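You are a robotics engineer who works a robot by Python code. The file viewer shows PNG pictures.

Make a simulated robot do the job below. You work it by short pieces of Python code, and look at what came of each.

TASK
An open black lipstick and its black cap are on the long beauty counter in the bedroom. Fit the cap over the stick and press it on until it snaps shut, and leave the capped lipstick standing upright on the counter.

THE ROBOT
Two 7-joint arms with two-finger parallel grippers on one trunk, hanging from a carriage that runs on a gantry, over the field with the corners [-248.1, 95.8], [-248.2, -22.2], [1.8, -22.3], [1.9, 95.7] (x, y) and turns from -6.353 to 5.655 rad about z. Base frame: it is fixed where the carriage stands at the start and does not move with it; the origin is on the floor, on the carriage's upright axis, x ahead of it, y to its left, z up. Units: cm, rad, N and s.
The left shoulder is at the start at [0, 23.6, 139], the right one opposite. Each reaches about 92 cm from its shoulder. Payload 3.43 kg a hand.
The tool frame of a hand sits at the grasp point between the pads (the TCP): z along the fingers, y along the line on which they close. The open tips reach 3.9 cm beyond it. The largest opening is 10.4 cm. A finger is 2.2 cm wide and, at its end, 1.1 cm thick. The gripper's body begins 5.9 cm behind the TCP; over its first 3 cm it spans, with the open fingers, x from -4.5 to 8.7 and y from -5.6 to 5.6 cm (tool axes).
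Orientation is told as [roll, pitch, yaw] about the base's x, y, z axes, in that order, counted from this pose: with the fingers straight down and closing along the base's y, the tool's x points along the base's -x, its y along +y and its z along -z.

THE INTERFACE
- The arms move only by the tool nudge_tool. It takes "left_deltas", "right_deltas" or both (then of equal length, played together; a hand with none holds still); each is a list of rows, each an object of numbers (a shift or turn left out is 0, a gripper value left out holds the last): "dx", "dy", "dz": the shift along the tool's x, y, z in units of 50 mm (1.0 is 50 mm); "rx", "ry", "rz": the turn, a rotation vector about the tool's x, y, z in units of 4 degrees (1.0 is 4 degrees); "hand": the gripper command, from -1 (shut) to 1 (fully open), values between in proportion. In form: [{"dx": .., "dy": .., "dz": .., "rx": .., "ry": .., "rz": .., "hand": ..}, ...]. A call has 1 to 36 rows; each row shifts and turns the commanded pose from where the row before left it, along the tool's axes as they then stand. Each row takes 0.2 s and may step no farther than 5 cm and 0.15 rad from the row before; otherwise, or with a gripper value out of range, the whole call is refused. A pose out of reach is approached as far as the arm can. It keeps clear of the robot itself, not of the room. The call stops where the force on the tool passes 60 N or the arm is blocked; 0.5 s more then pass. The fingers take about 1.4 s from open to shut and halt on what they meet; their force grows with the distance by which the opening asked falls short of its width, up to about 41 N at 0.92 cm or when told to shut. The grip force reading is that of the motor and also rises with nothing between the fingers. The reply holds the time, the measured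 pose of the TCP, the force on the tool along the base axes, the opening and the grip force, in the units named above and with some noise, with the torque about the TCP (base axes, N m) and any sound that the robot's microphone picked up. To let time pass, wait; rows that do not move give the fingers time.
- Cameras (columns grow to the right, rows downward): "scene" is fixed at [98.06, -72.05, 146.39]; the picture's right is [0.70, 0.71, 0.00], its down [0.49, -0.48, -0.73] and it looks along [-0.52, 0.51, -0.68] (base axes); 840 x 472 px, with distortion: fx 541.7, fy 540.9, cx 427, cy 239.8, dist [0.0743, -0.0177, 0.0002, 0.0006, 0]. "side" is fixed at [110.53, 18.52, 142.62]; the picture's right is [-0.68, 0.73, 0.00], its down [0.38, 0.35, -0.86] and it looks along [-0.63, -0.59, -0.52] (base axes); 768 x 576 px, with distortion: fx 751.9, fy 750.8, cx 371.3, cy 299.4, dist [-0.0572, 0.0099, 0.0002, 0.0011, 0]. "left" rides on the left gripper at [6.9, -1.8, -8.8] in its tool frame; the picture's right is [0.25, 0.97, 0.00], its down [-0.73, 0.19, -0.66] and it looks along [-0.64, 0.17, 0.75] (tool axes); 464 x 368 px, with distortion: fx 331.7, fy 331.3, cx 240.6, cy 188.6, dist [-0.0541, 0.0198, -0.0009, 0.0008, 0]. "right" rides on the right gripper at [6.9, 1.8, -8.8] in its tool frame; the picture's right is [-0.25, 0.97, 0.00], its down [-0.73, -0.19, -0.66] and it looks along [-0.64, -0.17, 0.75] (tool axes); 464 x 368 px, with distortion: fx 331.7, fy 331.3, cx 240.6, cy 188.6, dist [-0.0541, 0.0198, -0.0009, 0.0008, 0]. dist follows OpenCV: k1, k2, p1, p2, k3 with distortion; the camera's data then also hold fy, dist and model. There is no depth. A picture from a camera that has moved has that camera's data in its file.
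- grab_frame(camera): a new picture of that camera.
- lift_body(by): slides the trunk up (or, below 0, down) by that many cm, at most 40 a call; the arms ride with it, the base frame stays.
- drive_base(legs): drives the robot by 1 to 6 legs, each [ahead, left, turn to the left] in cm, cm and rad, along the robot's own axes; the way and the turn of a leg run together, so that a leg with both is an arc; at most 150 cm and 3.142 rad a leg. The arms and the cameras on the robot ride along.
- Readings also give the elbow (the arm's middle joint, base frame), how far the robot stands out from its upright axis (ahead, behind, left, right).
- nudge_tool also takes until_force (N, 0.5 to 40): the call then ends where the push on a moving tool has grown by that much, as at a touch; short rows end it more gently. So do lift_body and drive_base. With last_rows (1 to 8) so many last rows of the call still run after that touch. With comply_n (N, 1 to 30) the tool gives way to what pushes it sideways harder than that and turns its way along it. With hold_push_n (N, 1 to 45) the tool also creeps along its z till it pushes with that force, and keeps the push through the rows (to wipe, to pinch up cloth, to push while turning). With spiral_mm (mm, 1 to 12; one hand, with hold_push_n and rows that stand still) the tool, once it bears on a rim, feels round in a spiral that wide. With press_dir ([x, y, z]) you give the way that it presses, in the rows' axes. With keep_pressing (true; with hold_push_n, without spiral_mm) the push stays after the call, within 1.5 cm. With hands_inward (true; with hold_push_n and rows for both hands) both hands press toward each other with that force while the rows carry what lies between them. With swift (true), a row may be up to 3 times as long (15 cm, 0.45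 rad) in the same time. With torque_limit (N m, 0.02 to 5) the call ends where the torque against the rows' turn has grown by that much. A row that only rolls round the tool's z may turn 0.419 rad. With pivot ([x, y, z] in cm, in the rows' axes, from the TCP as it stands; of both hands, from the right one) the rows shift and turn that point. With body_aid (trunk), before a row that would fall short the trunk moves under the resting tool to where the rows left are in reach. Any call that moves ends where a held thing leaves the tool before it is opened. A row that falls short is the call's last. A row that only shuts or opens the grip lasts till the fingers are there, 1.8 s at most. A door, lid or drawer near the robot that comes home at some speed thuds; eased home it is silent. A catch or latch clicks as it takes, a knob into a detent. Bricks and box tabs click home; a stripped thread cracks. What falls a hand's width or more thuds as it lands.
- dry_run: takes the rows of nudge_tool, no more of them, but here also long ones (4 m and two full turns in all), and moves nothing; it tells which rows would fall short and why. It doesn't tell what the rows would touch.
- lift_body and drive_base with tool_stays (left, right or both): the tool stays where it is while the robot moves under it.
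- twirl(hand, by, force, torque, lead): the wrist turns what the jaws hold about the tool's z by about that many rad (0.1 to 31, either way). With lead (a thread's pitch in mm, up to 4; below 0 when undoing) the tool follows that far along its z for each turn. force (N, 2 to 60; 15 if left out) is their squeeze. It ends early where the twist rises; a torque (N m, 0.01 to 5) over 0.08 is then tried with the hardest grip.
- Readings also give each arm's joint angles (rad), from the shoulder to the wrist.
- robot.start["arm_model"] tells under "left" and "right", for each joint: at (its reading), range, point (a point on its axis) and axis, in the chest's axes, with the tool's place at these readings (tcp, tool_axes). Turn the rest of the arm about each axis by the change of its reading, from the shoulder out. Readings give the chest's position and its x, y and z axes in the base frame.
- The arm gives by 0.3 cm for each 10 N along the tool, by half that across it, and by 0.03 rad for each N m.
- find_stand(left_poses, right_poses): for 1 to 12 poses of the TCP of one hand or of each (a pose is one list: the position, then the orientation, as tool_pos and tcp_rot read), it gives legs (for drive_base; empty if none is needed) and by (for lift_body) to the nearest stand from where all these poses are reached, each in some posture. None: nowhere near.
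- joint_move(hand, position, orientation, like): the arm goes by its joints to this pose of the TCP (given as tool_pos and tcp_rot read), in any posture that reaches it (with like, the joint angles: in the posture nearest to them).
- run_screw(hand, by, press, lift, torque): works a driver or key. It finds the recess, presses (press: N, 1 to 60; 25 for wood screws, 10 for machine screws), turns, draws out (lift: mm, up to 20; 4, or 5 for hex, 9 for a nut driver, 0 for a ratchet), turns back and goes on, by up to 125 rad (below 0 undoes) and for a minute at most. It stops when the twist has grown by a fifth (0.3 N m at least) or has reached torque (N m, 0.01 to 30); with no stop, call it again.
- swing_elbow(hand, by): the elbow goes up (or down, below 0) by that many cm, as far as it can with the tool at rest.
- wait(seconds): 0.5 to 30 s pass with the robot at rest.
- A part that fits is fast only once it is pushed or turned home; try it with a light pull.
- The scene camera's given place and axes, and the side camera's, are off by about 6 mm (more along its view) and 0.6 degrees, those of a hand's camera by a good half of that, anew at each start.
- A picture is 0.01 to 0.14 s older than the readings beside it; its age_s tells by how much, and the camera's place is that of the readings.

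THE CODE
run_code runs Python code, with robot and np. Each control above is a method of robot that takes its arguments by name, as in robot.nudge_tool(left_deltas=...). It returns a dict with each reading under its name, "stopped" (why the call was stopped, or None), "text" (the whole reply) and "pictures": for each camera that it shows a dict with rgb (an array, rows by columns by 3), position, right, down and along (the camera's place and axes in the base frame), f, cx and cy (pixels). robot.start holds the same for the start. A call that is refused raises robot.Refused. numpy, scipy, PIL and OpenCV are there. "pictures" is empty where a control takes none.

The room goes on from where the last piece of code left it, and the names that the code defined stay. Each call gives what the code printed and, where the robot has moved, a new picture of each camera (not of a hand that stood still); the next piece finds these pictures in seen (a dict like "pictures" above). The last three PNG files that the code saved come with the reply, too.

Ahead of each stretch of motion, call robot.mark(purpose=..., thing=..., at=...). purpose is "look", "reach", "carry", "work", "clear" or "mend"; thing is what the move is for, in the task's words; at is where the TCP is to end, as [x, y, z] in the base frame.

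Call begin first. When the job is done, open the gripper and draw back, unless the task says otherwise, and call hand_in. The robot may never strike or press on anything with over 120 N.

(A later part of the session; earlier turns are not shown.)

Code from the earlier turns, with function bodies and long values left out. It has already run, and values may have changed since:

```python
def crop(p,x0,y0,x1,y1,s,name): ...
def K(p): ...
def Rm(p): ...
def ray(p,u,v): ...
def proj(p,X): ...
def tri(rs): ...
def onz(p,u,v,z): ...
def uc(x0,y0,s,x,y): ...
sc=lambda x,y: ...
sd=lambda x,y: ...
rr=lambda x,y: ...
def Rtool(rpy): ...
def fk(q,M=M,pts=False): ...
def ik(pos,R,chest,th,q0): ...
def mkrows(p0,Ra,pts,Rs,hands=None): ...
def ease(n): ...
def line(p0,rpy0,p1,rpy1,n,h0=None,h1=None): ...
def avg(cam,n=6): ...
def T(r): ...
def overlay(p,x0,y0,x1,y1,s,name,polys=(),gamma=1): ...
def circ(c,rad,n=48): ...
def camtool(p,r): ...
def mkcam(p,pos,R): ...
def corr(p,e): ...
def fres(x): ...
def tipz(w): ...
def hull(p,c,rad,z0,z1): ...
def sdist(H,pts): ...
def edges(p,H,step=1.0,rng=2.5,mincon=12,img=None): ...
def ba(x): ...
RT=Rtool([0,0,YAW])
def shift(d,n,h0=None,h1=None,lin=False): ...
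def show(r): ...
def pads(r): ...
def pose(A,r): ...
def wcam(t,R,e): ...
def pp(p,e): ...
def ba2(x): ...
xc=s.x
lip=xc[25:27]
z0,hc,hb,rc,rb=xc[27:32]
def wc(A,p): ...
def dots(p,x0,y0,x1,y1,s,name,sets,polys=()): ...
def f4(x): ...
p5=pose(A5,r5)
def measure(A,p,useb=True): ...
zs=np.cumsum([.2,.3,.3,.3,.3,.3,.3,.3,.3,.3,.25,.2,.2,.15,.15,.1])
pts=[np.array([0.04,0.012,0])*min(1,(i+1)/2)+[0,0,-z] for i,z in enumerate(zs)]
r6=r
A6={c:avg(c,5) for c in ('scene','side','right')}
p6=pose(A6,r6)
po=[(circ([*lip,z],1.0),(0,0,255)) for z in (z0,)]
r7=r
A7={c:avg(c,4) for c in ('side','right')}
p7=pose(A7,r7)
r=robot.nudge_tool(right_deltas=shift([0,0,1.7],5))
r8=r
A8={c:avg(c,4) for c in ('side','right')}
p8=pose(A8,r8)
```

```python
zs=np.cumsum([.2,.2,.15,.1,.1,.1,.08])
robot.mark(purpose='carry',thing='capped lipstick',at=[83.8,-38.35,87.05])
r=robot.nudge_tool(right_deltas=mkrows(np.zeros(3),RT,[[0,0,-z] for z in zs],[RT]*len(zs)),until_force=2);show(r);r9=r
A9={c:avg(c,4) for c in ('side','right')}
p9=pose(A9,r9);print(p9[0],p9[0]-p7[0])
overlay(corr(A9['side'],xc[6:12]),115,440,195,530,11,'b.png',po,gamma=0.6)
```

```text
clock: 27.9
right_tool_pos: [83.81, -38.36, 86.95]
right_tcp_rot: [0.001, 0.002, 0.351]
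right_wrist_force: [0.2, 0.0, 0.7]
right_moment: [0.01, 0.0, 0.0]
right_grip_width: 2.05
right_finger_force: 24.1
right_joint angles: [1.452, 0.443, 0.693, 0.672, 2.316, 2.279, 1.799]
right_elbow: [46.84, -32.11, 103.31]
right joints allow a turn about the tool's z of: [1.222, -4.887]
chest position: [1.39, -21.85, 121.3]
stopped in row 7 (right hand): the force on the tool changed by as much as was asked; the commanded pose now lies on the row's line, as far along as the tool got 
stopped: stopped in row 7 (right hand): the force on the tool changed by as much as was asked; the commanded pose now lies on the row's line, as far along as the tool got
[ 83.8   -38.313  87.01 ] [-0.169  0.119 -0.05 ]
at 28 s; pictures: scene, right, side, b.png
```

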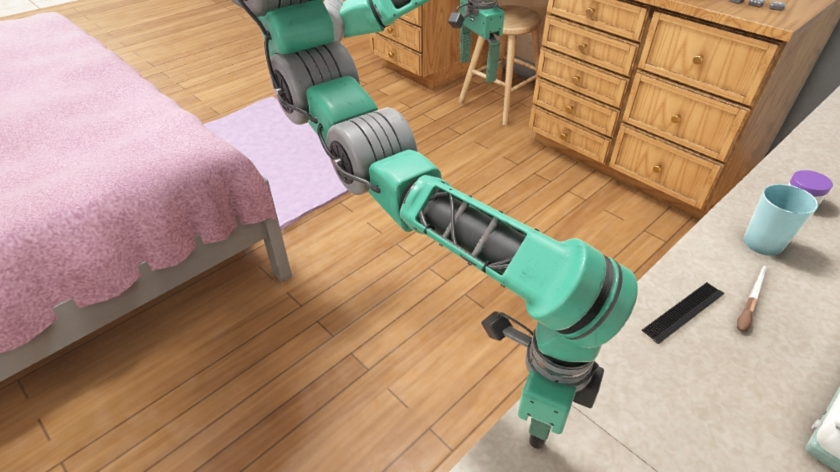

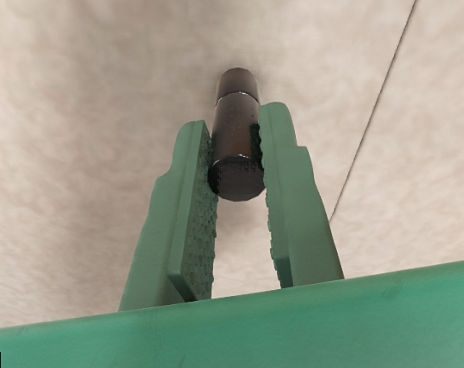

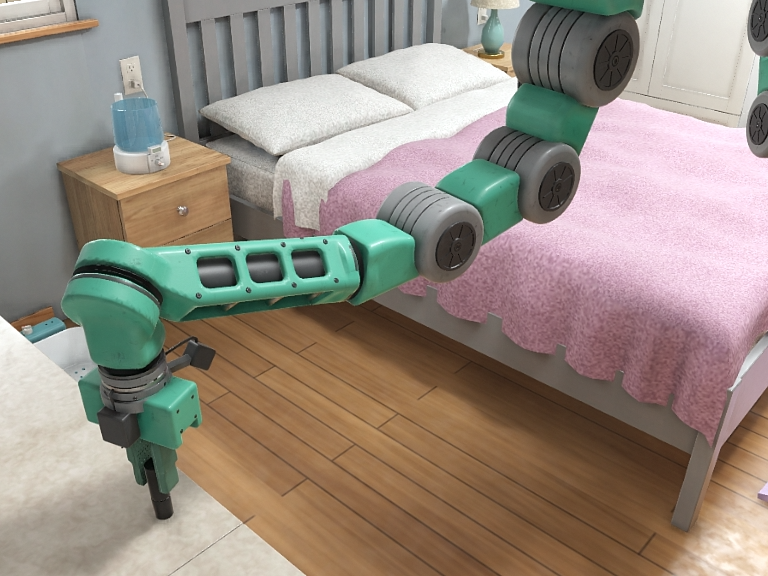

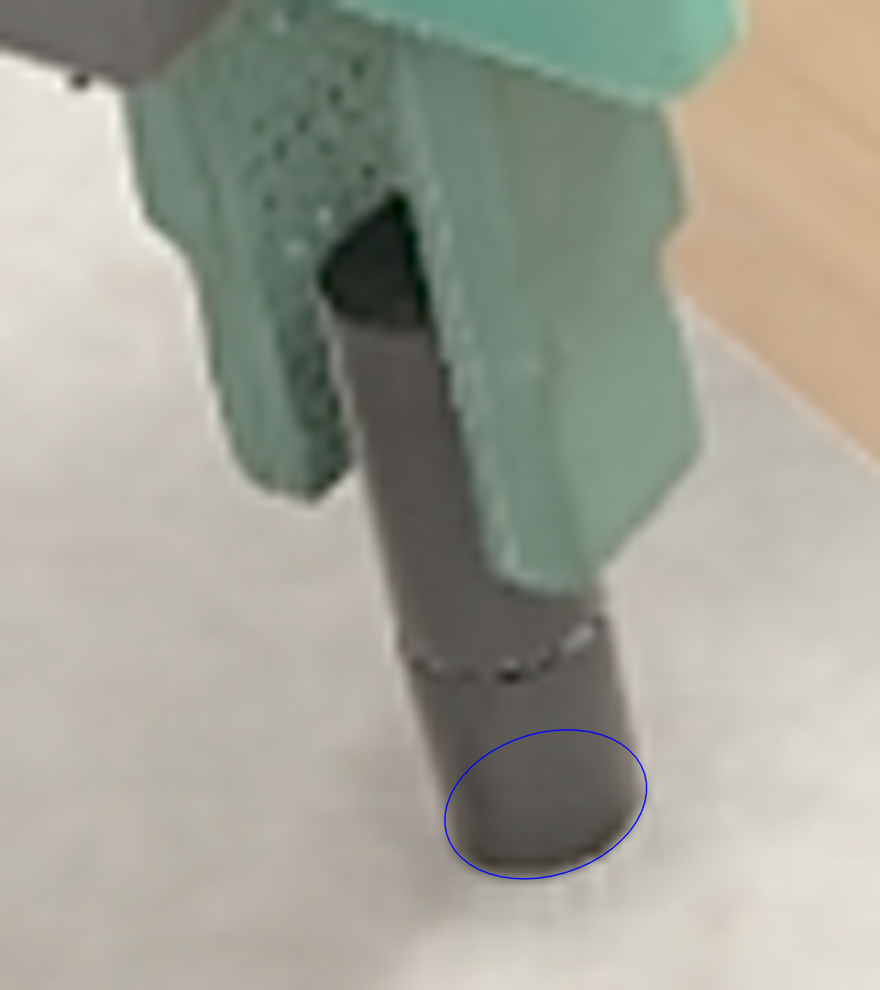

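```python
B=[np.zeros(3),np.array([0,0,8.]),np.array([-1,0.2,12.]),np.array([-9,2,12.])]
n=10;t=ease(n)[:,None]
pts=(1-t)**3*B[0]+3*t*(1-t)**2*B[1]+3*t*t*(1-t)*B[2]+t**3*B[3]
rows=[dict(hand=-0.25)]+mkrows(np.zeros(3),RT,pts,[RT]*n,np.minimum(1,np.linspace(-0.05,1.3,n)))
d=robot.dry_run(right_deltas=rows);print(d['text'])
if d['text'].startswith('every row is in reach'):
    robot.mark(purpose='clear',thing='capped lipstick',at=(p9[0]+B[3]).tolist())
    r=robot.nudge_tool(right_deltas=rows);show(r)
    A10={c:avg(c,4) for c in ('side','scene')}
    po2=[(circ([*lip,z],1.0),(0,0,255)) for z in (z0,z0+2.75+hc)]
    overlay(corr(A10['side'],xc[6:12]),115,440,195,530,10,'a.png',po2,gamma=0.6)
    overlay(corr(A10['scene'],xc[:6]),500,385,580,465,10,'b.png',po2,gamma=0.6)
```

```text
every row is in reach
clock: 31.2
right_tool_pos: [74.69, -36.29, 99.15]
right_tcp_rot: [-0.002, -0.001, 0.352]
right_wrist_force: [0.3, 0.6, -0.5]
right_moment: [-0.02, -0.01, 0.0]
right_grip_width: 10.4
right_finger_force: 0.0
right_joint angles: [1.44, -0.04, 1.503, 0.562, 1.962, 2.733, 1.461]
right_elbow: [39.73, -30.87, 107.53]
right joints allow a turn about the tool's z of: [1.571, -4.538]
chest position: [1.3, -21.77, 121.52] 
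stopped: None
at 31 s; pictures: scene, right, side, a.png, b.png
```

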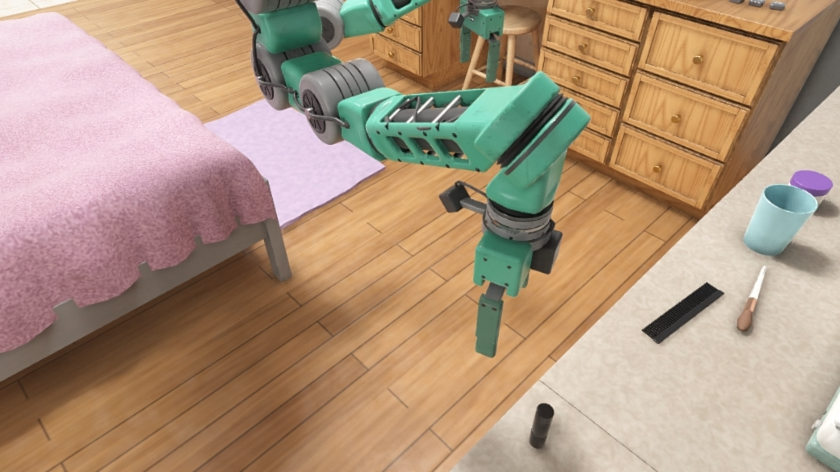

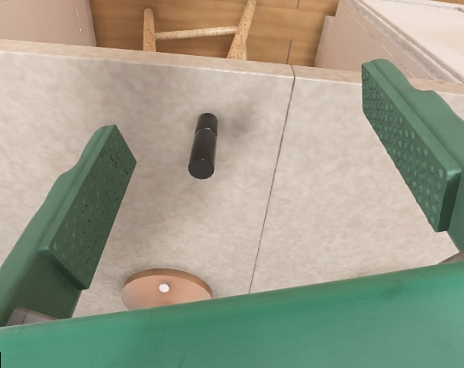

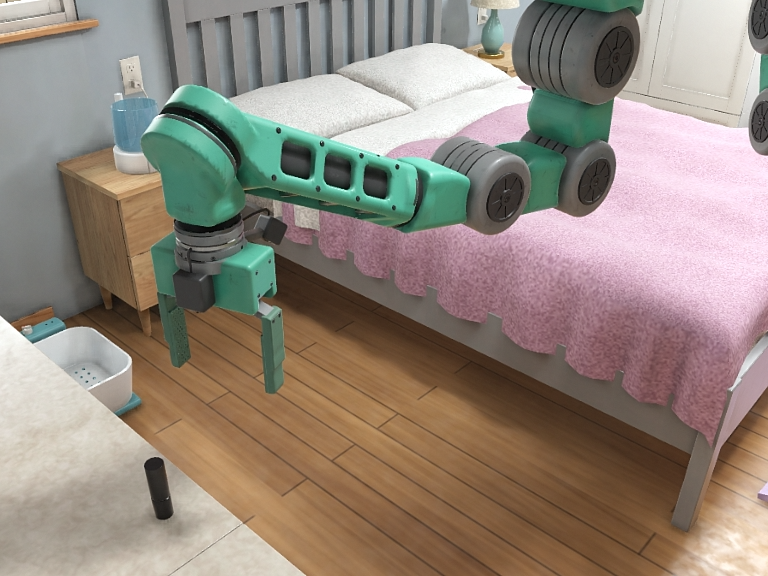

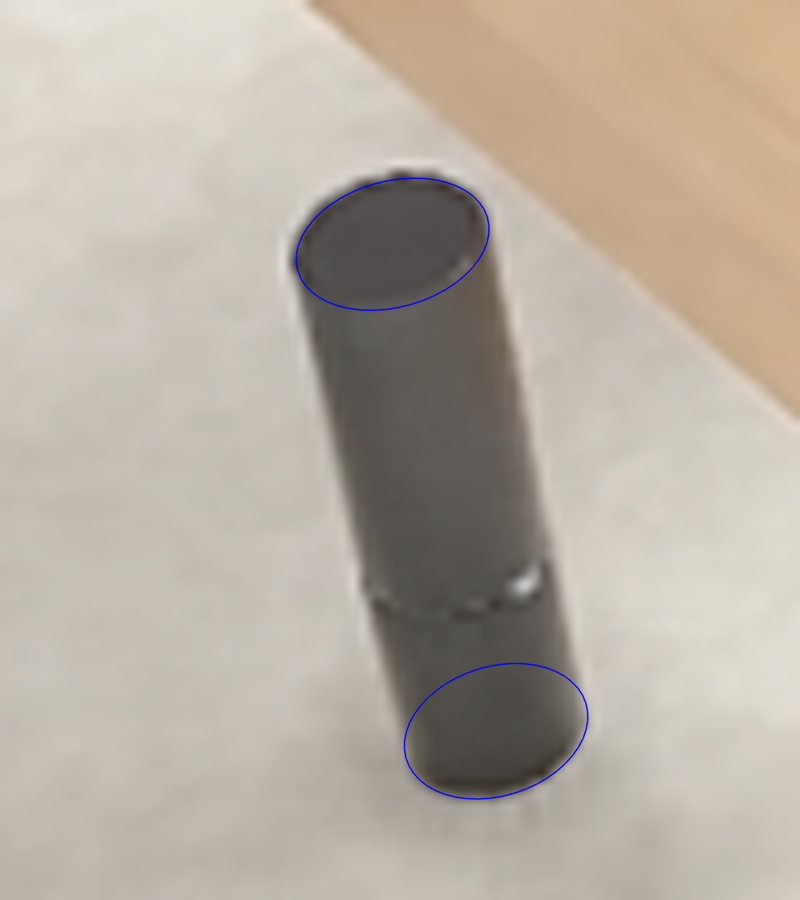

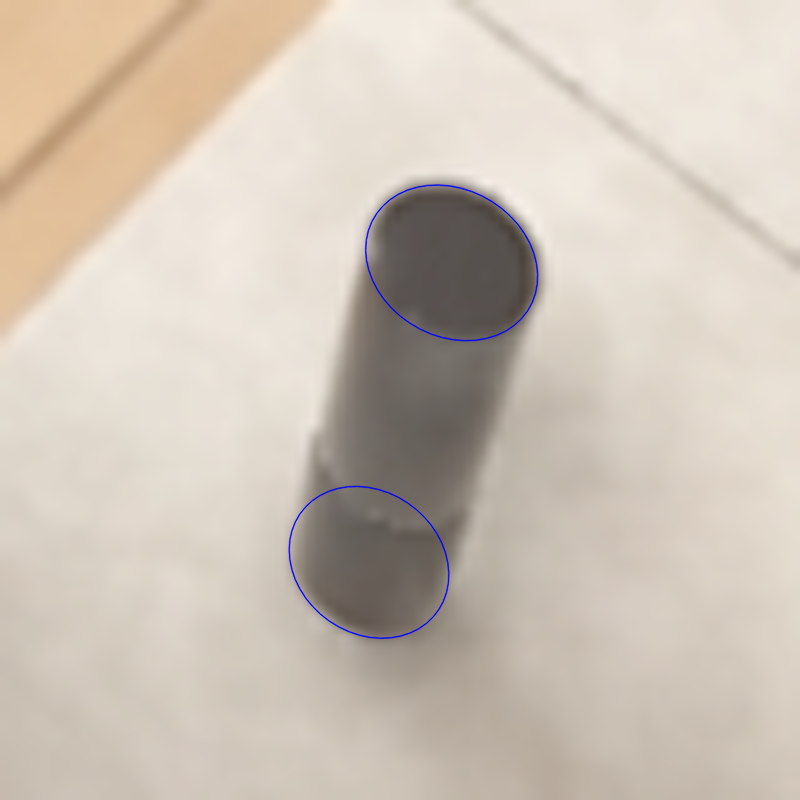

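Request:
hand_in()

```text
Handed in.
```

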